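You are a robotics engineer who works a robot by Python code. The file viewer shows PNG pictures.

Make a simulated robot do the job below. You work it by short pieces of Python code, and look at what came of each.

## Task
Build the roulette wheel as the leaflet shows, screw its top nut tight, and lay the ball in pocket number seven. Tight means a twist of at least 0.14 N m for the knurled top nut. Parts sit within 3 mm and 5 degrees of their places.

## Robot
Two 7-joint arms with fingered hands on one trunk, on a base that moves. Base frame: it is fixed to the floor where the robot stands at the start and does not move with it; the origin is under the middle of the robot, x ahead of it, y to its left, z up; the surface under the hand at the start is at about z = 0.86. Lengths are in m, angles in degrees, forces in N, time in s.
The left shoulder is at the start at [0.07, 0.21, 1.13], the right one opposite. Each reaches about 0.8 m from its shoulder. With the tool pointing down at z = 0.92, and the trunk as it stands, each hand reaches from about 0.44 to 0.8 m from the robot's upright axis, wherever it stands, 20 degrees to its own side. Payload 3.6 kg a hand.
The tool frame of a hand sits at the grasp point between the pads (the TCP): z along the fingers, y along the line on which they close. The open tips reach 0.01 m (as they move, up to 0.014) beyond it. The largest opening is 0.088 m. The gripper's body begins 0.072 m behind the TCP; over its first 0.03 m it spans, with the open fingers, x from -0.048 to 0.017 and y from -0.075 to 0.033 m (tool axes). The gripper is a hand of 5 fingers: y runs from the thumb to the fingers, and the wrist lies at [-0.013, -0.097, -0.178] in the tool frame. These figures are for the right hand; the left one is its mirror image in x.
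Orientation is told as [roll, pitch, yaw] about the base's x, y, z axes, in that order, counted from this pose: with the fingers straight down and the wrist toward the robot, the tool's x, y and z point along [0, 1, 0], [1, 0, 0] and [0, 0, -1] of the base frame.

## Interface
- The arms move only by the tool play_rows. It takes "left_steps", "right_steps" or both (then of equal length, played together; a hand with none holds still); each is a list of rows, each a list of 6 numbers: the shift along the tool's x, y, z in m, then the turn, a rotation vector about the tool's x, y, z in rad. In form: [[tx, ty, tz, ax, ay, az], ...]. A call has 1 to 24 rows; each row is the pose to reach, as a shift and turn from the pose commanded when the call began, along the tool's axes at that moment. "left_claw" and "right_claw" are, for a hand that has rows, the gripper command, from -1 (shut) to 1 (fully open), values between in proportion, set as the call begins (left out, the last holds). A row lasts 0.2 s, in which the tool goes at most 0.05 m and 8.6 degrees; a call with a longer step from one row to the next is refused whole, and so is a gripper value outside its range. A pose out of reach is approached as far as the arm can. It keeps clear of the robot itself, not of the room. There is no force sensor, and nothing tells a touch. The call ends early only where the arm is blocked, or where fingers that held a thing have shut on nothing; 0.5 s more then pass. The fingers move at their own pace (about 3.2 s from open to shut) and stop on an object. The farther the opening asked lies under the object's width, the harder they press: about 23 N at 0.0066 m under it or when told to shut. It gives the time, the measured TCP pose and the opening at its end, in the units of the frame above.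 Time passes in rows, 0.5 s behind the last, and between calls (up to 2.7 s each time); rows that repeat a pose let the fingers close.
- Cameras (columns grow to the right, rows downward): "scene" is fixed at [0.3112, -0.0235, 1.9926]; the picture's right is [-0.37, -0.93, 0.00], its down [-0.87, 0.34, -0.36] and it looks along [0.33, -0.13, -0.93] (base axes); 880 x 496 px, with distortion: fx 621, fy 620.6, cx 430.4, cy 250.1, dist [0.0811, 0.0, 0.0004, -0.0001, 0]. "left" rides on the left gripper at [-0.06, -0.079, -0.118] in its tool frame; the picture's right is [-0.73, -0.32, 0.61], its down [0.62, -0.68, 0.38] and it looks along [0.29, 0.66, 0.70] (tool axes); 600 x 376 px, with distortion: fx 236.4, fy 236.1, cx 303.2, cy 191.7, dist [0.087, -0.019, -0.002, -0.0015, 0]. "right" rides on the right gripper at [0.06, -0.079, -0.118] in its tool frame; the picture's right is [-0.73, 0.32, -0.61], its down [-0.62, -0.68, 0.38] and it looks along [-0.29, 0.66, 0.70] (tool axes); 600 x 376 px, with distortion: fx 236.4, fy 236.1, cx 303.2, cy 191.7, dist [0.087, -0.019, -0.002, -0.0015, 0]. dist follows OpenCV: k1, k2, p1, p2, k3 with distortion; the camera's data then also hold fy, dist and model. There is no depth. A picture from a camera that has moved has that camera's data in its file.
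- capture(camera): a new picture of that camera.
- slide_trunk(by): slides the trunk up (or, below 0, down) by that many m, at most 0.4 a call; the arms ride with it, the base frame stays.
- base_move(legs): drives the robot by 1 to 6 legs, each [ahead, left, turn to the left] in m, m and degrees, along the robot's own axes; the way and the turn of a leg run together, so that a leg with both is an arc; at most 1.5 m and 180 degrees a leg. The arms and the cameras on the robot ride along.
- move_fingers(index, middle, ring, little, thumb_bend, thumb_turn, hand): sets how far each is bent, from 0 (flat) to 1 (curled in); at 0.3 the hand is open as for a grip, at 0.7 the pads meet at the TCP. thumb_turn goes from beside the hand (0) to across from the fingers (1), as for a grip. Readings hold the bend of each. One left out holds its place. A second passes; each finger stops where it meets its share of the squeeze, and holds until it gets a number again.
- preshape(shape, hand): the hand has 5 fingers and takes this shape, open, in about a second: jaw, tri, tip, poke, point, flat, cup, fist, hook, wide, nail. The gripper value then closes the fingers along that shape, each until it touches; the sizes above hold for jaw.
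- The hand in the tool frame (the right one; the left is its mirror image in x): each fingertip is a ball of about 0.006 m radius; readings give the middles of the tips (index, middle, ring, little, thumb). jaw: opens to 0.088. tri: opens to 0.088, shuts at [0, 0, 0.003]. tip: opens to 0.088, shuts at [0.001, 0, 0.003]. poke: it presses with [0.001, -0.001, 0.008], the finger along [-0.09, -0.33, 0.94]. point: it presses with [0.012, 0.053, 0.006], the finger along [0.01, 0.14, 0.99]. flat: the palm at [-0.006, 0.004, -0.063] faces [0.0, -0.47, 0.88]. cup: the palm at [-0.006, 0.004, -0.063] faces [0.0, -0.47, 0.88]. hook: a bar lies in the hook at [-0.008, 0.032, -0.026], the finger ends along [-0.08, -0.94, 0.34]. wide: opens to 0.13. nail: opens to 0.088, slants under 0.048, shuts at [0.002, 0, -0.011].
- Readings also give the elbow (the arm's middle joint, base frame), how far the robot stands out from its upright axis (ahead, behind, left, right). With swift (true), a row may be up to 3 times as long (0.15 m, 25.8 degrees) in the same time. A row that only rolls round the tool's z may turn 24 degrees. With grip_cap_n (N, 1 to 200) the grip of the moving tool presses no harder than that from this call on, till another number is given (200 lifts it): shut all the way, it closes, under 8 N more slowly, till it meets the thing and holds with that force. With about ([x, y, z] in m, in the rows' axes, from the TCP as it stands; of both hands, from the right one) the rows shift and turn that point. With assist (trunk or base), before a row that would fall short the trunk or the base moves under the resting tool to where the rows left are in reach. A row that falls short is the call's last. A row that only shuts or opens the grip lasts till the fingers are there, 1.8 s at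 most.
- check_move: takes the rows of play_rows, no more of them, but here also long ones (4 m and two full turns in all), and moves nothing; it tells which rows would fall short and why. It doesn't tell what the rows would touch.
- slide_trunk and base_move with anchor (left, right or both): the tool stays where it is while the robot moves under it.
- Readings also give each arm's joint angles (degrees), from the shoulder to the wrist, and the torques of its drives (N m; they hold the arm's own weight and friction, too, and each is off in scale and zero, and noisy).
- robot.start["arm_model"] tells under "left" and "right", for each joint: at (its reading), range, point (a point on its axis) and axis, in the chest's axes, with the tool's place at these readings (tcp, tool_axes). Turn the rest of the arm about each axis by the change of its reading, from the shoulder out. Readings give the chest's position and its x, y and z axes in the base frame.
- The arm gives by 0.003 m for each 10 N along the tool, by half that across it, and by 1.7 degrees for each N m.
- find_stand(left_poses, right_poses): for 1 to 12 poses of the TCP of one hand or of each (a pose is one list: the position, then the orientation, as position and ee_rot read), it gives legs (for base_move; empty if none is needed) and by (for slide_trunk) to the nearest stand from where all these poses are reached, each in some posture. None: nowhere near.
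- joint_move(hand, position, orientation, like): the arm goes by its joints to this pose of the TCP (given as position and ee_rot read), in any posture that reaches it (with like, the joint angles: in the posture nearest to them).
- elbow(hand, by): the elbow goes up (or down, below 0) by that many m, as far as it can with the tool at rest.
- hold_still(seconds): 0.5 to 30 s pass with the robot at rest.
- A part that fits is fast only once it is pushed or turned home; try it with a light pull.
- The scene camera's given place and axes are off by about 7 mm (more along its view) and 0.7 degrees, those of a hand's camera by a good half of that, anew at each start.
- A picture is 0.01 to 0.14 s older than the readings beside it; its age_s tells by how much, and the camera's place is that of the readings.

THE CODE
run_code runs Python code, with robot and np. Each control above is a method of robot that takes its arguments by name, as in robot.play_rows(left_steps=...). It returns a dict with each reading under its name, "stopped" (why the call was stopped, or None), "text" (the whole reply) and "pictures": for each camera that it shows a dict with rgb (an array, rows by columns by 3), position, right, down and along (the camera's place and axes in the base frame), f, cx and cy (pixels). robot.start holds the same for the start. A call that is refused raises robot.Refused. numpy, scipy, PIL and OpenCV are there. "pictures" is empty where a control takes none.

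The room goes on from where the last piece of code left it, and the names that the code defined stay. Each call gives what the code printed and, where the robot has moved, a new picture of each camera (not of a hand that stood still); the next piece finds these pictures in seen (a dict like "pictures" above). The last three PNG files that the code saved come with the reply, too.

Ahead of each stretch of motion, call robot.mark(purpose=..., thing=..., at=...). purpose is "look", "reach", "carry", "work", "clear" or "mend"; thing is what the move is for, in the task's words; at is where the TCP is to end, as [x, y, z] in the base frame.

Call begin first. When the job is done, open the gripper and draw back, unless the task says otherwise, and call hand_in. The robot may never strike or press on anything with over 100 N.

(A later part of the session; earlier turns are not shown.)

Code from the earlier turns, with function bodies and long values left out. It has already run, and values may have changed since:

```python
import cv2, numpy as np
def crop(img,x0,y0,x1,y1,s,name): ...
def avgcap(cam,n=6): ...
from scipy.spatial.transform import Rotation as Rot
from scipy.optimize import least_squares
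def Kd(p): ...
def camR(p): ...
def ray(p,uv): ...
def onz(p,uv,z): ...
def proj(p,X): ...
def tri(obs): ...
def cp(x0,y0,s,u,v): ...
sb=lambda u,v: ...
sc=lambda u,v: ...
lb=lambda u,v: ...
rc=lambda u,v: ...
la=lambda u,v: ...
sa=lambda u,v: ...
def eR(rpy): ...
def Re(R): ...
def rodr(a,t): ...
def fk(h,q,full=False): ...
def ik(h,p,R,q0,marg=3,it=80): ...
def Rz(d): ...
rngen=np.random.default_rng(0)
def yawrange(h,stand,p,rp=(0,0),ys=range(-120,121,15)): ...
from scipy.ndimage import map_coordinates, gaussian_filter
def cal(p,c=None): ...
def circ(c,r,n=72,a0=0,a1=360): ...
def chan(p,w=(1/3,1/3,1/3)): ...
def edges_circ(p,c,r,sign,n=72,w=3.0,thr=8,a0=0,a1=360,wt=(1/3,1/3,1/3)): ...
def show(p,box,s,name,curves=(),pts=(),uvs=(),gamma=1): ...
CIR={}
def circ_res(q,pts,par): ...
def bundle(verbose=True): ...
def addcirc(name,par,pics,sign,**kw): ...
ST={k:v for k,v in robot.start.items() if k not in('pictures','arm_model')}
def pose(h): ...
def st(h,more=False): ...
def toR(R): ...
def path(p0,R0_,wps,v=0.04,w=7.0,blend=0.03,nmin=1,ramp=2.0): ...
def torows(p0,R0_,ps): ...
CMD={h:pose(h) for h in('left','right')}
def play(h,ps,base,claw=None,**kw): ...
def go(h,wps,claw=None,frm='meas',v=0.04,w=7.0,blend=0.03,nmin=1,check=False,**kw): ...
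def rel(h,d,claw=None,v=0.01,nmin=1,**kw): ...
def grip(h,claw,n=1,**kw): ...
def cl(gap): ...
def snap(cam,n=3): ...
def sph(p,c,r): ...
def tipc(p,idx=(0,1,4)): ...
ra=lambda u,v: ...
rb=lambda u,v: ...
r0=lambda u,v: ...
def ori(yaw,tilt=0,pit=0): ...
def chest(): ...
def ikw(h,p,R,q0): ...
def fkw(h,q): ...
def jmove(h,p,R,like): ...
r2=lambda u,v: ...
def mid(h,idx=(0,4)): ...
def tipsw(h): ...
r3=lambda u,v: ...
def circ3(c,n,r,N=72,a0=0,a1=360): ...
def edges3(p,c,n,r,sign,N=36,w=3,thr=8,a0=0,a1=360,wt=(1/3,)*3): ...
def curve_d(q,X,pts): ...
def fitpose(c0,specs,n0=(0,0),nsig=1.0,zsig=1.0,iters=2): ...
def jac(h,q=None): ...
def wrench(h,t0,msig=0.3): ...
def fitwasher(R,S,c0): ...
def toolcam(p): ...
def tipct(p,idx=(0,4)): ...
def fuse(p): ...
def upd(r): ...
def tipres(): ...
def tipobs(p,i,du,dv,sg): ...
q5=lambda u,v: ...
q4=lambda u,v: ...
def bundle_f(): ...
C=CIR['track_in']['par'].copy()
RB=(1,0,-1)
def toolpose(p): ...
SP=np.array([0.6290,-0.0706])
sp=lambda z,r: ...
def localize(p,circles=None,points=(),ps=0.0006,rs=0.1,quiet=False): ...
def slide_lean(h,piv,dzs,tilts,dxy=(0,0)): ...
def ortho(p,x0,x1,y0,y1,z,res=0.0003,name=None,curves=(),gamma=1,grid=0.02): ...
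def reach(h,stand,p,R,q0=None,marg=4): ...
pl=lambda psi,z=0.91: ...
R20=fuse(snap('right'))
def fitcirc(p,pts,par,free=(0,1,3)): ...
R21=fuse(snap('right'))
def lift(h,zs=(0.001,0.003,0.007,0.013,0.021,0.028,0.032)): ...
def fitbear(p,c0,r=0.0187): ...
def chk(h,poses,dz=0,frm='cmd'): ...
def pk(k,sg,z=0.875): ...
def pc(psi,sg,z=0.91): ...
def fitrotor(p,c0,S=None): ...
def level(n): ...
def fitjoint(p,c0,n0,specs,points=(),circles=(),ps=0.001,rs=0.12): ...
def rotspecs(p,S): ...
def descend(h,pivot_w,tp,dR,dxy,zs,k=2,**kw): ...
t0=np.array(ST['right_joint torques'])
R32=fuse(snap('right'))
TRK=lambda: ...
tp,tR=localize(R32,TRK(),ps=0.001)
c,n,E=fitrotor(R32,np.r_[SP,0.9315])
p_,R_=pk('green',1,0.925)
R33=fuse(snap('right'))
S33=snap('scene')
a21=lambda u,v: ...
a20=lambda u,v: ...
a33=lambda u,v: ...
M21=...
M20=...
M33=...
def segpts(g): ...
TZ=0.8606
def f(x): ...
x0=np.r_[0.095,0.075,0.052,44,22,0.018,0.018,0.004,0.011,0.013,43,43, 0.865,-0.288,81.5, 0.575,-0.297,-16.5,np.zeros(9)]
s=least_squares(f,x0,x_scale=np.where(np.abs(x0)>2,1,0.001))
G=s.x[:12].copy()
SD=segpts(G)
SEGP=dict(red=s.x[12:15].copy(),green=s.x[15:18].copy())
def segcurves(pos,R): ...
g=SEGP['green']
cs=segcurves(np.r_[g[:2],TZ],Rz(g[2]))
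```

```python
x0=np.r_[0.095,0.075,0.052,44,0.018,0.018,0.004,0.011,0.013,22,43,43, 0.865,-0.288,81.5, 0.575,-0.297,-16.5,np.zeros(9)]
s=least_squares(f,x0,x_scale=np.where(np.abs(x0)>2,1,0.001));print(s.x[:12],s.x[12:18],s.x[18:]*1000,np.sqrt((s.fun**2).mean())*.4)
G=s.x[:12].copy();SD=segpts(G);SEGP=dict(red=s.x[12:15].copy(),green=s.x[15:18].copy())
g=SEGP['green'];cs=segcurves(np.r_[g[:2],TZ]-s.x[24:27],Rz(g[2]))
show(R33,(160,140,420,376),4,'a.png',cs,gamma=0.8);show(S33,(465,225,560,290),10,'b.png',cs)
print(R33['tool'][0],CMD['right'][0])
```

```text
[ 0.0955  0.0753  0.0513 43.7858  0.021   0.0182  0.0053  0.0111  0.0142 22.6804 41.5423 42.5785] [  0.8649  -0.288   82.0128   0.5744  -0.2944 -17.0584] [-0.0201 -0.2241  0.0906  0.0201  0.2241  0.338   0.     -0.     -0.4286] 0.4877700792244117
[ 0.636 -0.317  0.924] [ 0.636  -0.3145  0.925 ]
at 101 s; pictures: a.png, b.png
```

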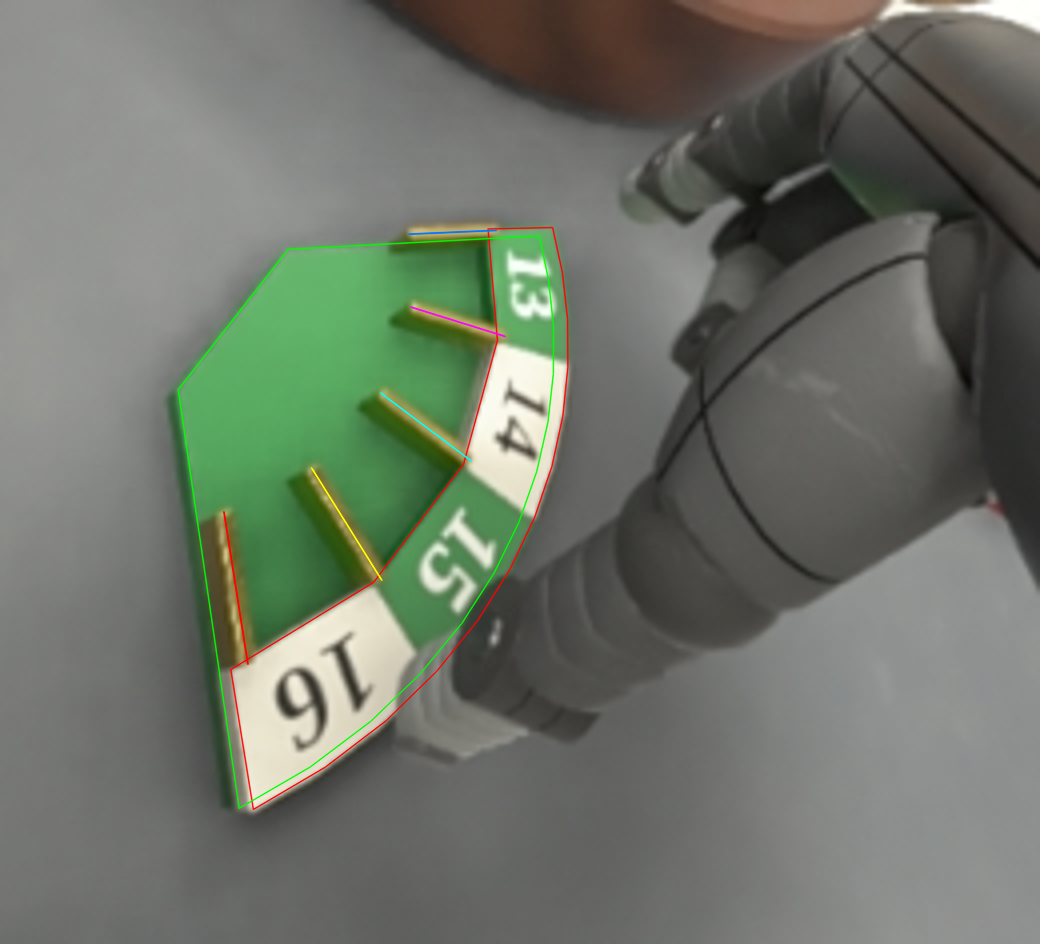

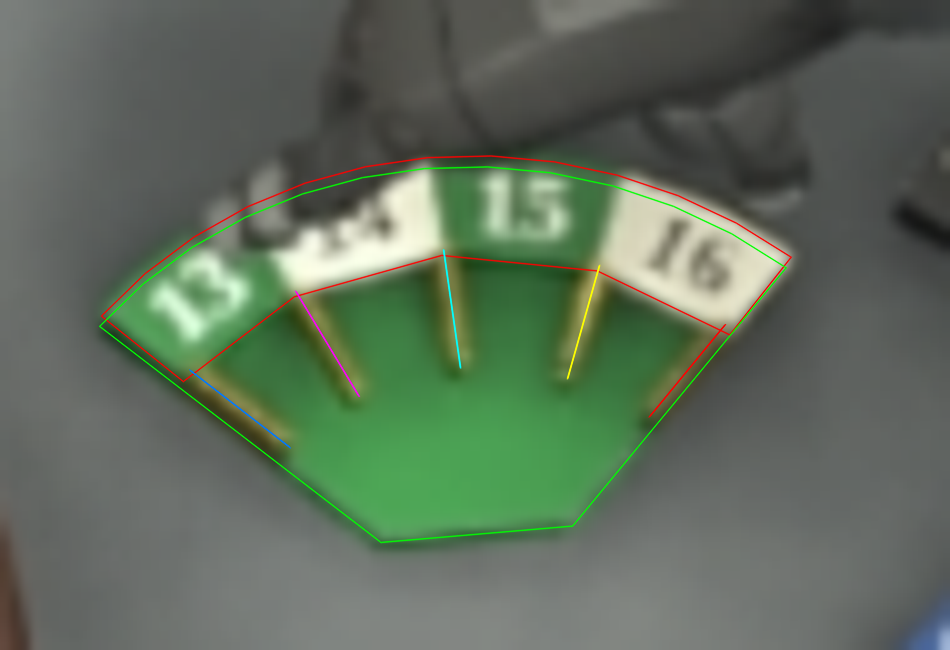

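```python
HANDPOLY=np.array([[283,250],[300,243],[303,212],[312,192],[335,170],[365,145],[400,138],[600,170],[600,376],[470,376],[440,325],[410,270],[380,290],[335,295],[283,275]],np.float32)
def segedges():
    Ro,Ri,r0,ae,cx,cy,h1,h2,h3,am=G[:10];L=[]
    for i in (1,2,3): L.append((SD['o%d'%i],SD['i%d'%i]))
    L.append((SD['o4'],SD['i4']));L.append((SD['o0'],SD['i0']))
    for i in (1,3): L.append((SD['i%d'%i],SD['i%d'%(i+1)]))
    an=[ae,am,0,-am,-ae]
    for i in range(4):
        a=circ([0,0,h2],Ro,4,an[i],an[i+1]);L+=[(a[j],a[j+1]) for j in range(3)]
    e0=np.r_[SD['o0'][:2],h1];e4=np.r_[SD['o4'][:2],h1]
    L+=[(SD['c0'],SD['c4']),(SD['c0'],SD['c0']+0.33*(e0-SD['c0'])),(SD['c4'],SD['c4']+0.33*(e4-SD['c4']))]
    return L
def line_samples(p,L,w=2.5,thr=8,mode='edge',step=0.003,wt=None,mask=True):
    q=cal(p);img=p['rgb'].astype(float);Hh,Ww=img.shape[:2];out=[];s=np.arange(-w,w+.01,0.1)
    for k,(a,b) in enumerate(L):
        n=max(2,int(np.linalg.norm(b-a)/step));ts=np.linspace(0.15,0.85,n)
        X=a+ts[:,None]*(b-a);u=proj(q,X);t=proj(q,X+1e-3*(b-a))-u;t/=np.linalg.norm(t,axis=1)[:,None]
        for tt,uu,nn in zip(ts,u,np.c_[t[:,1],-t[:,0]]):
            if not(w+3<uu[0]<Ww-w-4 and w+3<uu[1]<Hh-w-4): continue
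            if mask and p['cam']=='right' and cv2.pointPolygonTest(HANDPOLY,(float(uu[0]),float(uu[1])),True)>-3: continue
            pts=uu+s[:,None]*nn
            f=lambda d:np.array([map_coordinates(img[...,c_],[(pts+d*nn)[:,1],(pts+d*nn)[:,0]],order=1) for c_ in range(3)])
            if mode=='edge': d=np.linalg.norm(gaussian_filter((f(.75)-f(-.75))/1.5,(0,4),mode='nearest'),axis=0)/1.7
            else: d=gaussian_filter(np.array(wt)@(f(0)-(f(mode)+f(-mode))/2),4,mode='nearest')
            i=d.argmax()
            if d[i]>thr and 0<i<len(s)-1: out.append((k,tt,*pts[i]))
    return np.array(out).reshape(-1,4)
def line_res(q,L,Sm):
    A=np.array([l[0] for l in L])[Sm[:,0].astype(int)];B=np.array([l[1] for l in L])[Sm[:,0].astype(int)]
    X=A+Sm[:,1:2]*(B-A);u=proj(q,X);t=proj(q,X+1e-3*(B-A))-u;t/=np.linalg.norm(t,axis=1)[:,None];e=Sm[:,2:]-u
    return e[:,0]*t[:,1]-e[:,1]*t[:,0]
SE=segedges();PIN=np.array([0.064,0,0.011])
def fitseg(ps,pos,R,flat=False,ws=(4,2,1.5),zs=1.0,mask=True):
    # pos: apex at the underside
    ps=ps if isinstance(ps,list) else [ps];c0=pos+R@PIN;x=np.zeros(6)
    def TT(x):
        Rn=Rot.from_rotvec(x[3:]).as_matrix()@R;return c0+x[:3]-Rn@PIN,Rn
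    def LL(x):
        a,Rn=TT(x);return [(a+Rn@u,a+Rn@v) for u,v in SE]
    for w in ws:
        Sm=[line_samples(p,LL(x),w=w if p['cam']!='scene' else min(w,2),mask=mask) for p in ps]
        def f(x):
            r=np.concatenate([line_res(cal(p),LL(x),s_)/0.3 for p,s_ in zip(ps,Sm) if len(s_)]);r=np.sign(r)*np.sqrt(4*np.log1p(r*r/4))
            return np.r_[r,x[2]/zs,x[3:5]/(1e-4 if flat else 1)]
        s=least_squares(f,x,x_scale=[.001]*3+[.02]*3);x=s.x
    a,Rn=TT(x);e=Rot.from_matrix(Rn).as_euler('xyz',degrees=True)
    print('apex',a,'pin',a+Rn@PIN,'roll,pitch,yaw',np.round(e,2),'n',[len(s_) for s_ in Sm],'med',round(float(np.median(np.abs(s.fun)))*.3,2))
    return a,Rn
a,Rg=fitseg(R33,np.r_[g[:2],TZ],Rz(g[2]),flat=True,zs=0.0003)
CMD['right']=R33['tool']
def seggrasp(a,Rg,sg,ztip=0.8722):
    yaw=Rot.from_matrix(Rg).as_euler('xyz',degrees=True)[2]+90*sg;R=ori(yaw)
    return np.r_[(a+Rg@PIN)[:2],ztip]-R@[0.0007,-0.0003,0.003],R
t,Rt=seggrasp(a,Rg,1)
p,R=CMD['right']
ps=path(p,R,[(t+[0,0,0.02],Rt)],v=0.004,nmin=11);ps+=[(t+[0,0,z],Rt) for z in (0.018,0.016,0.014)]
play('right',ps,CMD['right'],claw=cl(0.011));st('right',True)
R34=fuse(snap('right'));tp,tR=R34['tool'];print(tp,CMD['right'][0])
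a,Rg=fitseg(R34,a,Rg,flat=True,zs=0.0005);print('pin in tool',tR.T@(a+Rg@PIN-tp))
show(R34,(160,140,420,376),5,'a.png',segcurves(a,Rg)+tipc(R34,(0,4)),gamma=0.8)
```

```text
apex [ 0.5742 -0.2948  0.8611] pin [ 0.6354 -0.3135  0.8721] roll,pitch,yaw [  0.    -0.   -17.07] n [83] med 0.11
right t 107.6 [0.6364, -0.3134, 0.8894] [-0.1, 0.0, 73.0] gap 0.0122 q [69.3, 66.5, -104.3, 90.9, 123.7, -36.9, -75.6] tq [9.43, 3.23, 5.25, -0.12, 0.36, 0.17, 0.02]
  tips [[0.0013, 0.0112, 0.004], [-0.0074, -0.0025, -0.0388], [-0.0209, -0.0057, -0.0474], [-0.031, -0.0067, -0.0523], [-0.0003, -0.0115, 0.0018]] bend [0.64, 0.93, 0.95, 0.96, 0.64, 1.0] elbow [0.3917, -0.4971, 1.2294] chest [0.186, -0.0197, 1.2913]
[ 0.6363 -0.3133  0.89  ] [ 0.6362 -0.3135  0.8892]
apex [ 0.5745 -0.2956  0.8604] pin [ 0.6357 -0.3143  0.8714] roll,pitch,yaw [  0.    -0.   -17.02] n [63] med 0.11
pin in tool [ 0.0003 -0.0012  0.0185]
at 108 s; pictures: scene, right, a.png
```

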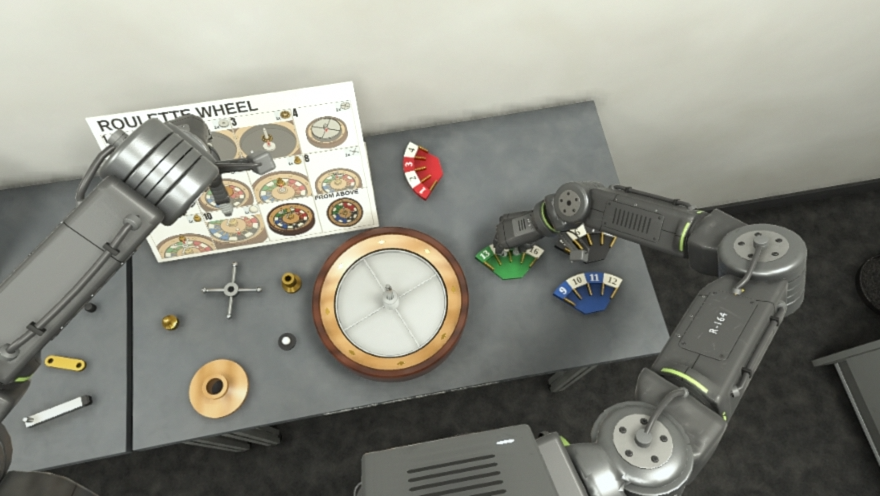

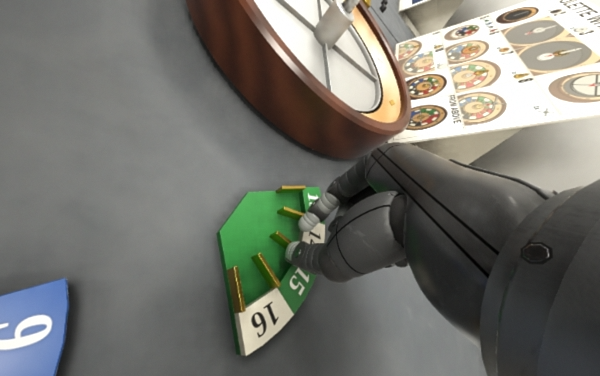

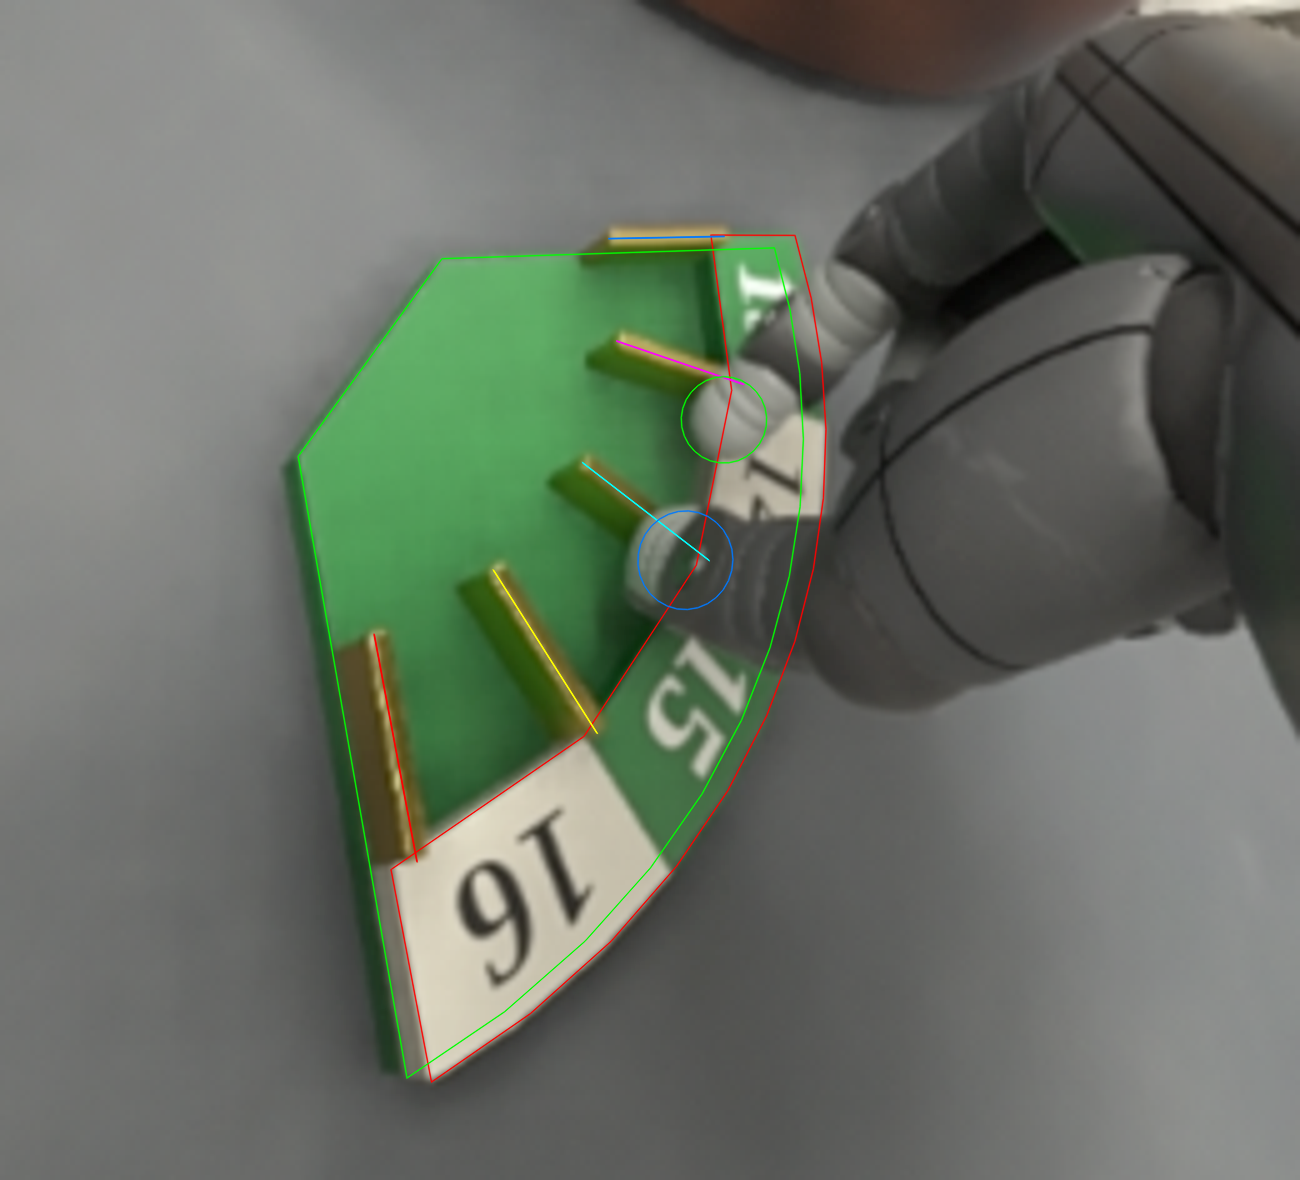

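```python
t0=np.array(ST['right_joint torques'])
rel('right',tR@[-0.0002,-0.001,0.0147],v=0.006);wrench('right',t0,0.05)
grip('right',-1,grip_cap_n=8);wrench('right',t0,0.05)
R35=fuse(snap('right'));tp,tR=R35['tool']
a,Rg=fitseg(R35,a,Rg);print('pin in tool',tR.T@(a+Rg@PIN-tp));oa,oR=tR.T@(a-tp),tR.T@Rg
robot.mark(purpose='carry',thing='green segment',at=pl(-124.5,0.909))
lift('right',(0.001,0.003,0.007,0.013,0.019,0.023))
R36=fuse(snap('right'));tp,tR=R36['tool']
a,Rg=fitseg(R36,tp+tR@oa,tR@oR,ws=(6,3,1.5));print('pin in tool',tR.T@(a+Rg@PIN-tp))
show(R35,(160,140,420,376),4,'a.png',tipc(R35,(0,4)),gamma=0.8)
show(R36,(160,140,420,376),4,'b.png',segcurves(a,Rg),gamma=0.8)
```

```text
right t 109.0 [0.6362, -0.3132, 0.8769] [-0.1, -0.1, 72.9] gap 0.0122 q [68.9, 65.0, -106.4, 88.9, 126.5, -35.2, -78.7] tq [9.15, 3.17, 4.98, 0.0, 0.25, 0.04, 0.02]
F [0.5 0.1 0.4] M [ 0.025  0.004 -0.025] res [-0.3  0.4 -0.3 -0.4  1.1  0.2 -0.4]
right t 110.4 [0.6362, -0.3132, 0.8767] [-0.1, 0.0, 73.0] gap 0.0001 q [68.9, 65.0, -106.4, 88.8, 126.5, -35.3, -78.6] tq [9.97, 3.77, 4.64, 0.78, 0.18, 0.01, 0.06]
  tips [[0.0042, 0.004, 0.0025], [-0.007, -0.0029, -0.0456], [-0.0208, -0.0053, -0.0508], [-0.0301, -0.0067, -0.0551], [0.001, -0.0064, 0.0024]] bend [0.7, 0.97, 0.98, 0.99, 0.71, 1.0] elbow [0.3979, -0.4944, 1.2274] chest [0.186, -0.0196, 1.2916]
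F [ 1.4  0.  -0.6] M [ 0.069  0.054 -0.018] res [-3.3 -1.6  2.1 -4.3  3.  -1.4 -1.5]
apex [ 0.573  -0.2955  0.8608] pin [ 0.6346 -0.3127  0.872 ] roll,pitch,yaw [ -0.05  -0.16 -15.64] n [64] med 0.1
pin in tool [ 0.0011 -0.0005  0.0046]
right t 112.0 [0.6368, -0.3127, 0.8987] [-0.2, 0.0, 73.0] gap 0.0001 q [71.9, 67.2, -106.3, 92.4, 123.7, -37.0, -74.6] tq [9.98, 3.88, 5.73, 0.06, 0.41, 0.07, 0.03]
  tips [[0.0009, 0.0039, 0.0029], [-0.0069, -0.0006, -0.0487], [-0.0208, -0.005, -0.0545], [-0.0312, -0.0056, -0.0593], [0.0002, -0.0071, 0.0016]] bend [0.7, 1.0, 1.0, 1.0, 0.7, 1.0] elbow [0.3911, -0.5045, 1.2397] chest [0.1861, -0.0196, 1.2916]
apex [ 0.5759 -0.296   0.8815] pin [ 0.6355 -0.3146  0.8996] roll,pitch,yaw [  1.71  -6.44 -16.98] n [45] med 0.16
pin in tool [ 0.0005 -0.0025 -0.0008]
at 112 s; pictures: scene, right, a.png, b.png
```

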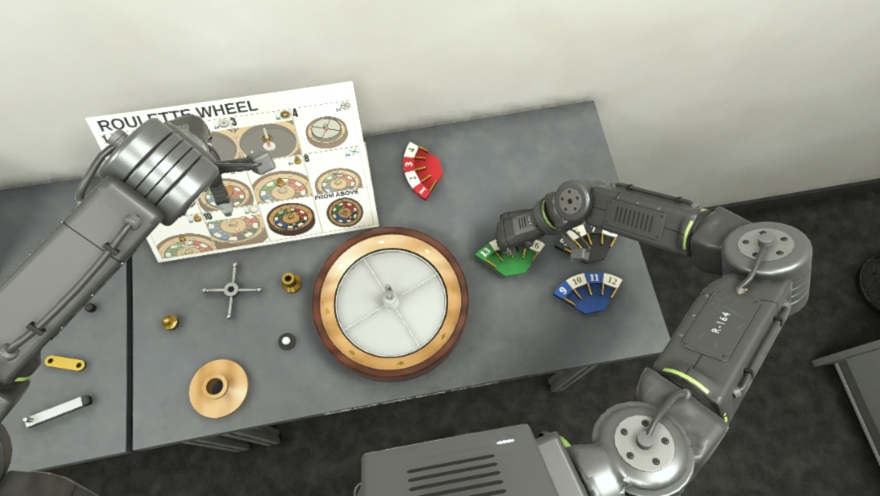

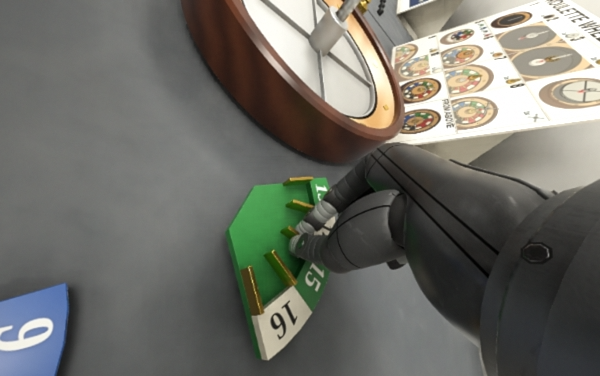

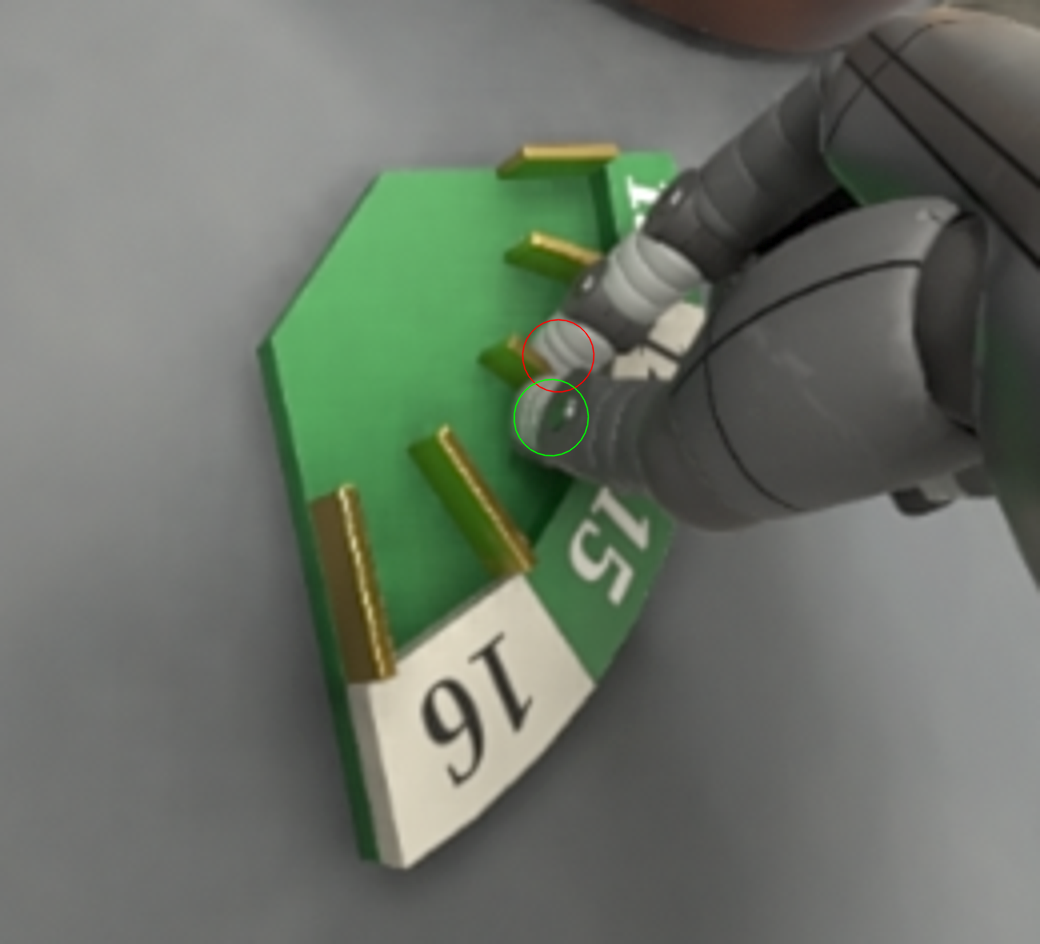

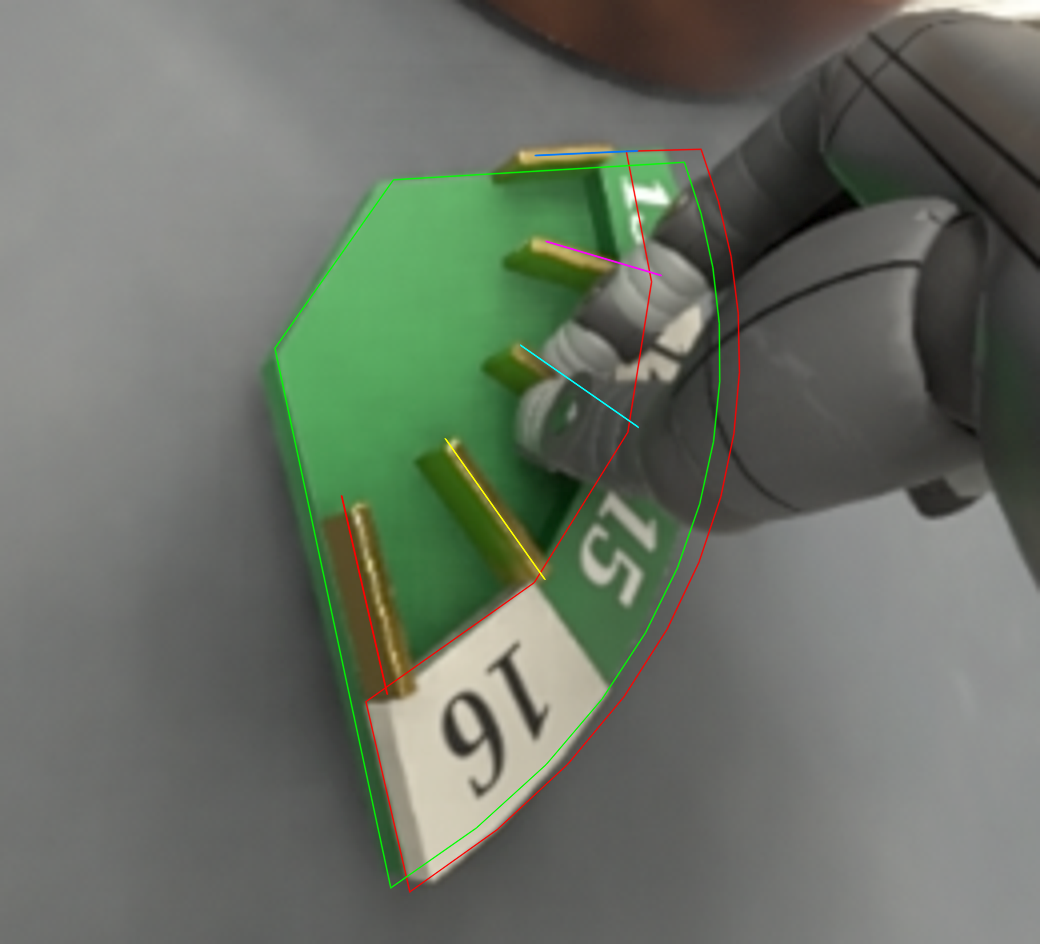

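```python
FK=['fi0','fi1','fi2','fi3','fi4','fo0','fo1','fo3','fo4','o0','o1','o3','o4','c0','c4']
FP=np.array([SD[k] for k in FK]+[[0.085*np.cos(np.radians(a_)),0.085*np.sin(np.radians(a_)),G[7]] for a_ in (37,30,14,8,-8,-14,-30,-37)])
def trackseg(p0,a0,R0_,p1,a1,R1_,sr=14,hw=6):
    u0=proj(cal(p0),FP@R0_.T+a0);u1=proj(cal(p1),FP@R1_.T+a1);X=[];U=[]
    for P_,a_,b_ in zip(FP,u0,u1):
        if min(cv2.pointPolygonTest(HANDPOLY,(float(v[0]),float(v[1])),True)*-1 for v in (a_,b_))<4: continue
        if not all(hw<v[0]<600-hw and hw<v[1]<376-hw for v in (a_,b_)): continue
        T=cv2.getRectSubPix(p0['rgb'],(2*hw+1,)*2,tuple(map(float,a_)));I=cv2.getRectSubPix(p1['rgb'],(2*(hw+sr)+1,)*2,tuple(map(float,b_)))
        m=cv2.matchTemplate(I,T,cv2.TM_CCOEFF_NORMED);m=cv2.resize(m,None,fx=5,fy=5,interpolation=cv2.INTER_CUBIC);_,mx,_,l=cv2.minMaxLoc(m)
        if mx>0.7: X.append(P_);U.append(b_+(np.array(l)+.5)/5-.5-sr)
    X=np.array(X);U=np.array(U);c0=a1+R1_@PIN;q=cal(p1)
    def TT(x):
        Rn=Rot.from_rotvec(x[3:]).as_matrix()@R1_;return c0+x[:3]-Rn@PIN,Rn
    s=least_squares(lambda x:np.r_[(proj(q,X@TT(x)[1].T+TT(x)[0])-U).ravel()/0.5,x[:3]/0.003],np.zeros(6),loss='soft_l1',x_scale=[.001]*3+[.02]*3)
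    a,Rn=TT(s.x);print('track n',len(X),'med',round(float(np.median(np.abs(s.fun)))*.5,2),'pin',a+Rn@PIN,np.round(Rot.from_matrix(Rn).as_euler('xyz',degrees=True),2));return a,Rn
tp0,tR0=R35['tool']
a,Rg=trackseg(R35,tp0+tR0@oa,tR0@oR,R36,tp+tR@oa,tR@oR)
a,Rg=fitseg(R36,a,Rg,ws=(1.5,1.2));print('pin in tool',tR.T@(a+Rg@PIN-tp))
show(R36,(160,140,420,376),4,'b.png',segcurves(a,Rg),gamma=0.8)
```

```text
track n 13 med 0.19 pin [ 0.6365 -0.3131  0.8942] [ -0.72  -0.02 -13.43]
apex [ 0.5742 -0.2983  0.8831] pin [ 0.6365 -0.313   0.8942] roll,pitch,yaw [ -0.62  -0.02 -13.31] n [60] med 0.09
pin in tool [ 0.     -0.0007  0.0047]
at 112 s; pictures: b.png
```

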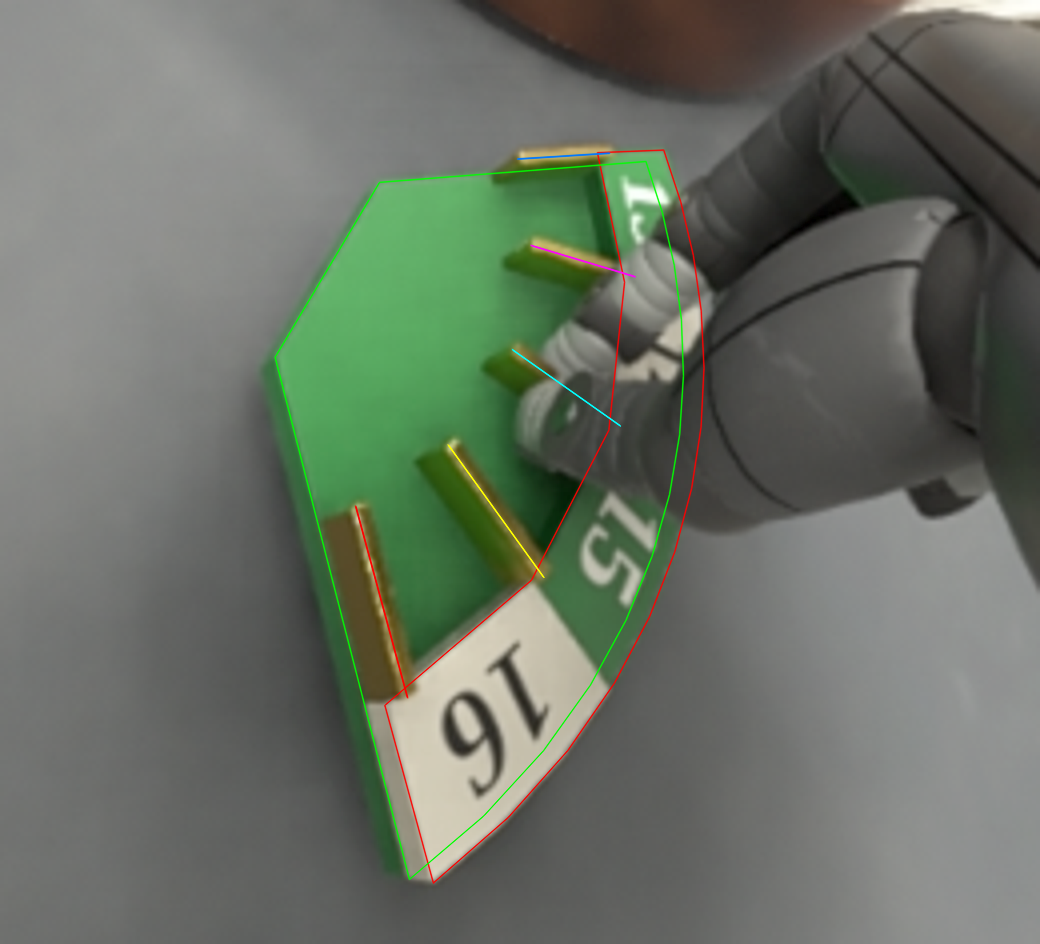

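```python
RIB=10.2;FZ=0.8945
oa,oR=tR.T@(a-tp),tR.T@Rg;REF=(R36,a,Rg)
def tool_for(psi,zu,oa,oR,dr=0.0):
    R=Rz(psi)@oR.T;return np.r_[SP,zu]+Rz(psi)@[dr,0,0]-R@oa,R
th,Rs=tool_for(RIB-135,0.909,oa,oR)
CMD['right']=(tp,tR)
wp=[([0.622,-0.27,0.965],ori(38)),(np.r_[th[:2]+[-0.002,-0.018],0.962],Rs),(th,Rs)]
go('right',wp+[(th-[0,0,0.016],Rs)],frm='cmd',check=True)
go('right',wp,frm='cmd',v=0.025,w=7,blend=0.025);st('right',True)
R37=fuse(snap('right'));S37=snap('scene');tp,tR=localize(R37,TRK(),ps=0.001);print(tp,th)
a,Rg=trackseg(*REF,R37,tp+tR@oa,tR@oR)
a,Rg=fitseg(R37,a,Rg,ws=(1.5,1.2));print('pin in tool',tR.T@(a+Rg@PIN-tp))
def ribcurves(ang,z=0.899,hw=0.0015,c=None):
    c=SP if c is None else c
    return [np.array([[0.0135,hw,0],[0.097,hw,0],[0.097,-hw,0],[0.0135,-hw,0]])@Rz(ang+90*i).T+np.r_[c,z] for i in range(4)]
show(R37,(40,60,420,376),3.6,'a.png',segcurves(a,Rg)[:2]+ribcurves(RIB)+[sp(0.9004,0.1)])
```

```text
20 rows; every row is in reach
right fingertips at the last pose, as now bent (base frame): [[0.597, -0.124, 0.906], [0.588, -0.127, 0.958], [0.576, -0.136, 0.964], [0.57, -0.144, 0.968], [0.588, -0.119, 0.907]]
right t 117.2 [0.595, -0.1239, 0.9261] [-0.1, -0.3, -38.7] gap 0.0002 q [98.0, 12.1, -137.8, 119.6, 53.6, -80.7, 158.7] tq [12.91, 0.6, 3.75, 0.37, -0.21, -0.48, 0.08]
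right t 117.2 [0.595, -0.1239, 0.9261] [-0.1, -0.3, -38.7] gap 0.0002 q [98.0, 12.1, -137.8, 119.6, 53.6, -80.7, 158.7] tq [12.91, 0.6, 3.75, 0.37, -0.21, -0.48, 0.08]
  tips [[0.0021, 0.0042, 0.0036], [-0.0069, -0.0006, -0.0487], [-0.0201, -0.0043, -0.0554], [-0.0312, -0.0056, -0.0593], [0.0011, -0.0063, 0.0017]] bend [0.7, 1.0, 1.0, 1.0, 0.69, 1.0] elbow [0.5544, -0.2746, 1.3135] chest [0.1878, -0.0189, 1.2918]
own [ 0.48 -0.2   0.33] [-0.01 -0.02  0.  ] sd [0.35 0.39 0.19] n [41] med 0.09
[ 0.5954 -0.1246  0.9269] [ 0.593  -0.1236  0.9247]
track n 10 med 1.83 pin [ 0.5947 -0.1224  0.9245] [  -9.89    8.29 -128.45]
apex [ 0.6341 -0.0708  0.9224] pin [ 0.5944 -0.1222  0.9253] roll,pitch,yaw [ -10.12    7.1  -129.43] n [25] med 0.17
pin in tool [ 0.0013 -0.0023  0.0016]
at 117 s; pictures: scene, right, a.png
```

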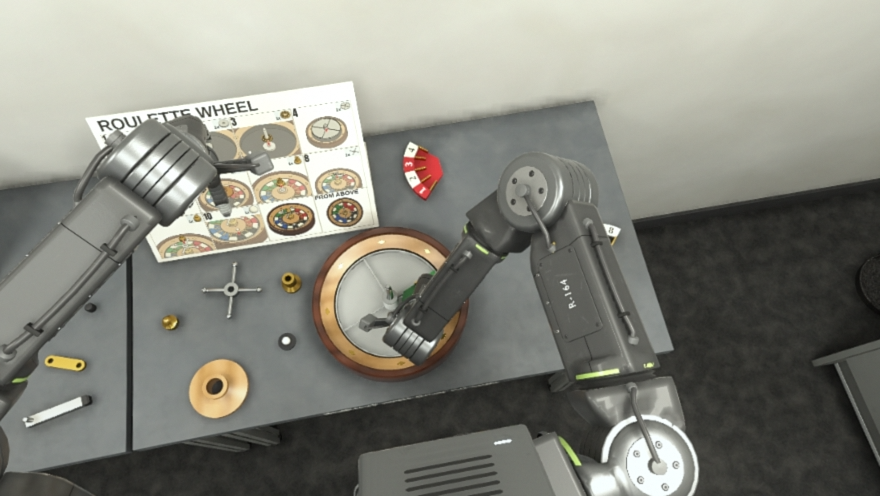

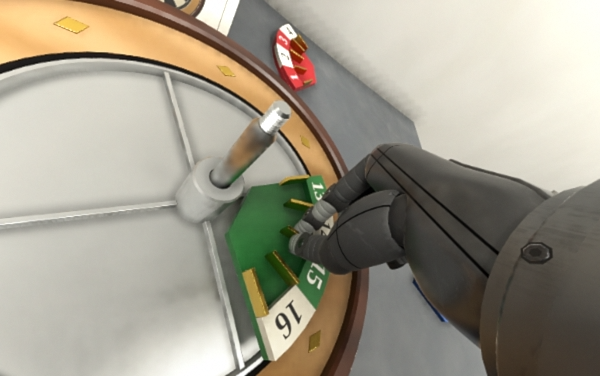

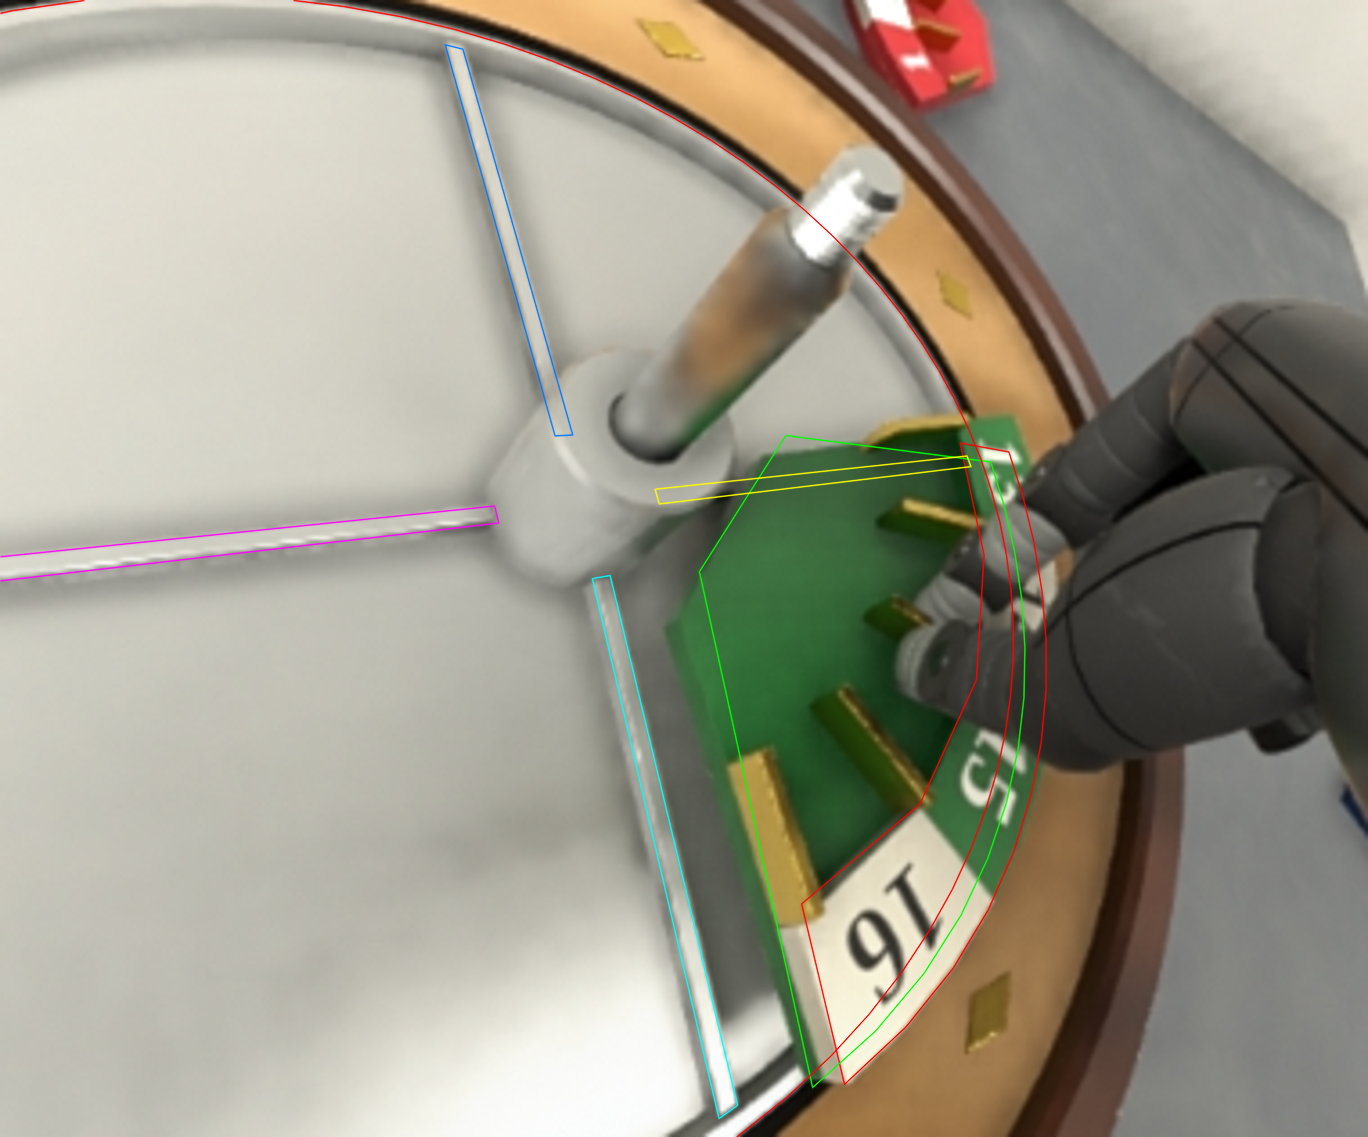

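```python
def trackseg(p0,a0,R0_,p1,a1,R1_,sr=10,hw=6):
    u0=proj(cal(p0),FP@R0_.T+a0);u1=proj(cal(p1),FP@R1_.T+a1);X=[];Ms=[];U=[]
    for P_,a_,b_ in zip(FP,u0,u1):
        if min(cv2.pointPolygonTest(HANDPOLY,(float(v[0]),float(v[1])),True)*-1 for v in (a_,b_))<4: continue
        if not all(hw<v[0]<600-hw and hw<v[1]<376-hw for v in (a_,b_)): continue
        T=cv2.getRectSubPix(p0['rgb'],(2*hw+1,)*2,tuple(map(float,a_)));I=cv2.getRectSubPix(p1['rgb'],(2*(hw+sr)+1,)*2,tuple(map(float,b_)))
        Ms.append(cv2.matchTemplate(I,T,cv2.TM_CCOEFF_NORMED));X.append(P_);U.append(b_-sr)
    X=np.array(X);U=np.array(U);Ms=np.clip(np.array(Ms),0,1)**3;c0=a1+R1_@PIN;q=cal(p1);idx=np.arange(len(X))
    sc=np.r_[[.001]*3,[.02]*3]
    def TT(x):
        x=x*sc;Rn=Rot.from_rotvec(x[3:]).as_matrix()@R1_;return c0+x[:3]-Rn@PIN,Rn
    def cost(x):
        a,Rn=TT(x);d=proj(q,X@Rn.T+a)-U
        return -map_coordinates(Ms,[idx,d[:,1],d[:,0]],order=1).sum()+0.02*(x[:3]**2).sum()+0.004*(x[3:]**2).sum()
    from scipy.optimize import minimize
    st_=[np.zeros(6)]+list(rngen.normal(size=(1500,6))*[1,1,.7,1.5,1.5,2]);st_=sorted(st_,key=cost)[:5]
    b=min((minimize(cost,x,method='Powell',options=dict(xtol=0.02,ftol=1e-4)) for x in st_),key=lambda r:r.fun)
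    a,Rn=TT(b.x);print('track n',len(X),'score',round(-b.fun/len(X),2),'pin',a+Rn@PIN,np.round(Rot.from_matrix(Rn).as_euler('xyz',degrees=True),2));return a,Rn
def fitrib(ps,ang,which,c=None,free_c=False,z=0.899):
    ps=ps if isinstance(ps,list) else [ps];x=np.r_[ang,SP if c is None else c];c0=x[1:].copy()
    LL=lambda x:[(np.r_[x[1:],z]+Rz(x[0]+90*i)@[0.025,0,0],np.r_[x[1:],z]+Rz(x[0]+90*i)@[0.1,0,0]) for i in which]
    for w in (5,2):
        Sm=[line_samples(p,LL(x),w=w if p['cam']!='scene' else w*.6,thr=4,mode=3.0 if p['cam']!='scene' else 1.5,wt=(1/3,)*3) for p in ps]
        s=least_squares(lambda x:np.r_[np.concatenate([line_res(cal(p),LL(x),s_)/0.5 for p,s_ in zip(ps,Sm) if len(s_)]),(x[1:]-c0)/0.0005],x,loss='soft_l1',x_scale=[1,.001,.001]);x=s.x
    print('rib',np.round(x[0],2),x[1:],[len(s_) for s_ in Sm]);return x[0]
a,Rg=trackseg(*REF,R37,tp+tR@oa,tR@oR)
a,Rg=fitseg(R37,a,Rg,ws=(1.5,1.2));print('pin in tool',tR.T@(a+Rg@PIN-tp))
fitrib(S33,RIB,(0,1,2,3));fitrib(R37,RIB,(0,1,2))
print(fitcirc(R37,edges_circ(R37,np.r_[SP,0.9004],0.1,-1,n=120,thr=20,w=2),np.r_[SP,0.9004,0.1]))
show(R37,(100,100,400,376),4.5,'a.png',segcurves(a,Rg)[:2]+ribcurves(RIB)[1:3]+[sp(0.8945,0.0135),sp(0.9004,0.097)]+ribcurves(RIB,0.8945)[2:3])
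```

```text
track n 13 score 0.53 pin [ 0.5955 -0.1239  0.9225] [  -2.07    0.3  -122.26]
apex [ 0.6291 -0.0697  0.9117] pin [ 0.5955 -0.1242  0.922 ] roll,pitch,yaw [  -1.86    0.58 -121.98] n [52] med 0.1
pin in tool [ 0.0003 -0.0001  0.0049]
rib 10.19 [ 0.6293 -0.0705] [95]
rib 10.32 [ 0.6286 -0.0708] [58]
[ 0.6293 -0.0708  0.9004  0.1002]
at 117 s; pictures: a.png
```

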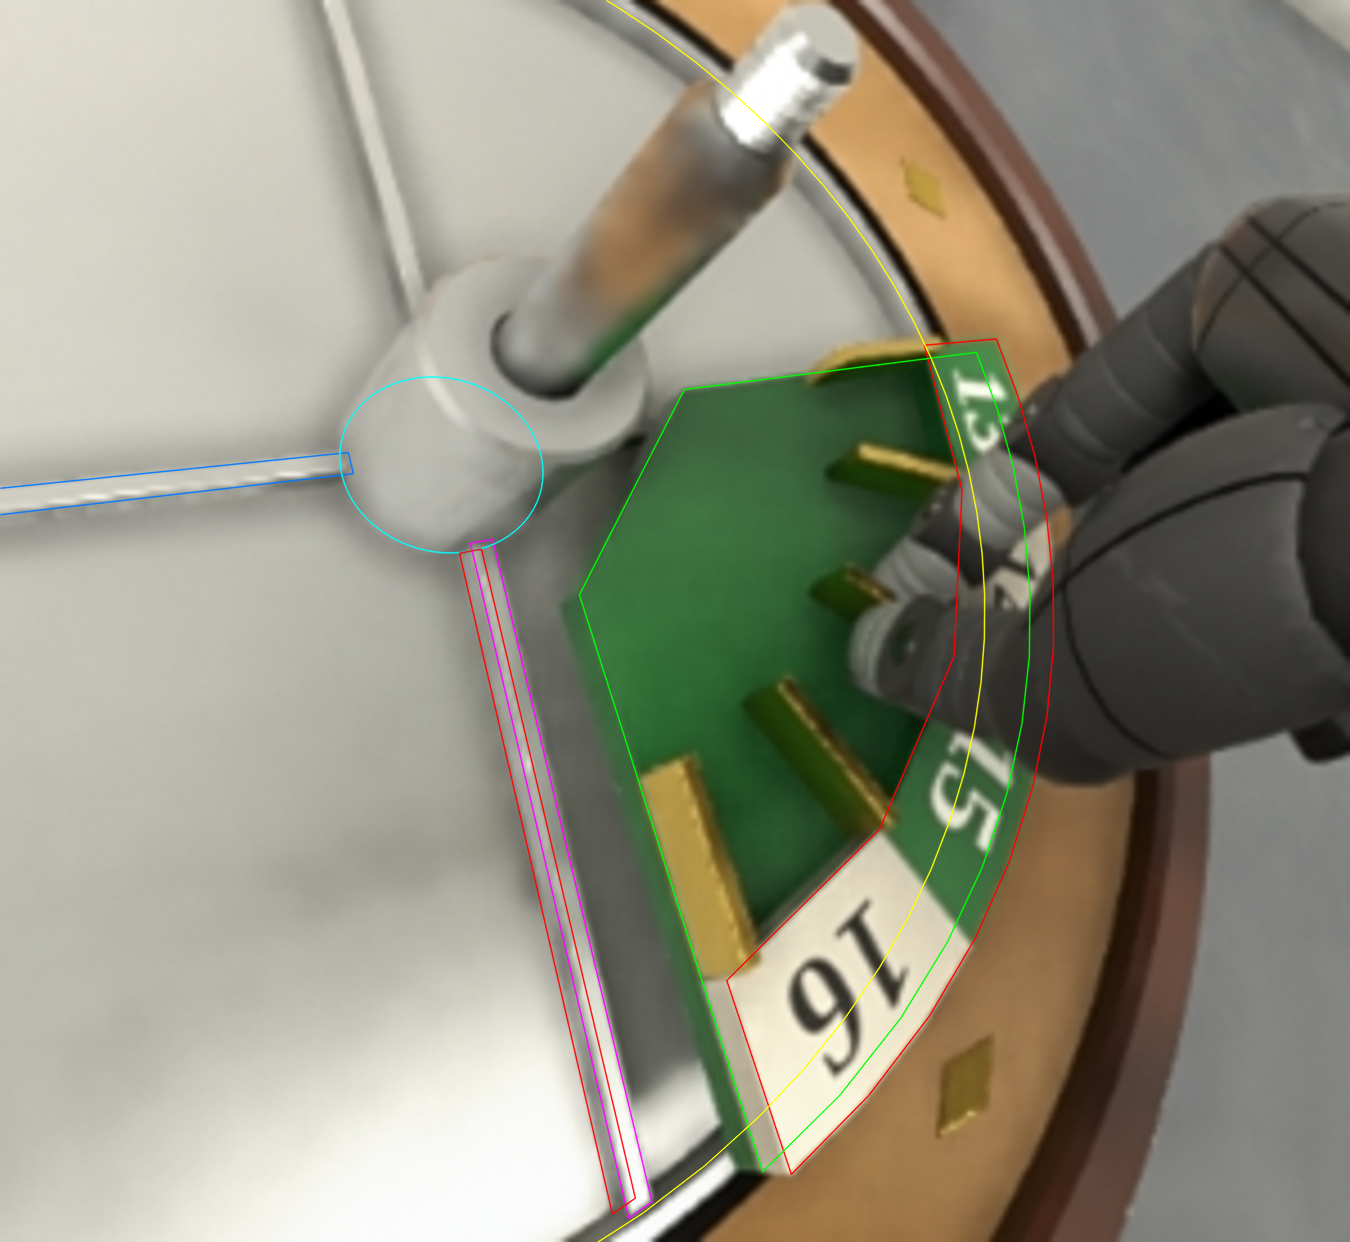

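```python
RC=np.array([0.6291,-0.0707])
def segcorr(h,a,Rg,tp,psi,zus,k=2,dr=0.0003,check=False):
    pin=a+Rg@PIN;tgt=np.r_[RC,0]+Rz(psi)@(PIN+[dr,0,0]);dR=Rz(psi)@Rg.T
    zs=[pin[2]-PIN[2]-z for z in zus];print('dxy mm',np.round((tgt-pin)[:2]*1000,2),'rot',np.round(np.degrees(Rot.from_matrix(dR).as_rotvec()),2))
    if check:
        p,R=CMD[h];chk(h,[(p+np.r_[(tgt-pin)[:2],-z],dR@R) for z in (zs[0],zs[-1],zs[-1]+0.008)]);return
    return descend(h,pin,tp,dR,(tgt-pin)[:2],zs,k=k)
def seglook(which=(0,1,2),box=(100,100,400,376)):
    global REF,oa,oR,RIB
    Rn=fuse(snap('right'));tp,tR=localize(Rn,TRK(),ps=0.001)
    a,Rg=trackseg(*REF,Rn,tp+tR@oa,tR@oR)
    a,Rg=fitseg(Rn,a,Rg,ws=(1.5,1.2));print('pin in tool',tR.T@(a+Rg@PIN-tp),'tcp',tp)
    if which: RIB=fitrib(Rn,RIB,which)
    oa,oR=tR.T@(a-tp),tR.T@Rg;REF=(Rn,a,Rg)
    show(Rn,box,4,'a.png',segcurves(a,Rg)[:2]+ribcurves(RIB,c=RC))
    return Rn,a,Rg,tp,tR
oa,oR=tR.T@(a-tp),tR.T@Rg;REF=(R37,a,Rg)
segcorr('right',a,Rg,tp,RIB-135,(0.909,0.905,0.9028),check=True)
```

```text
dxy mm [-3.08  0.75] rot [-1.51 -1.23 -2.82]
   every row is in reach
at 117 s; pictures: scene
```

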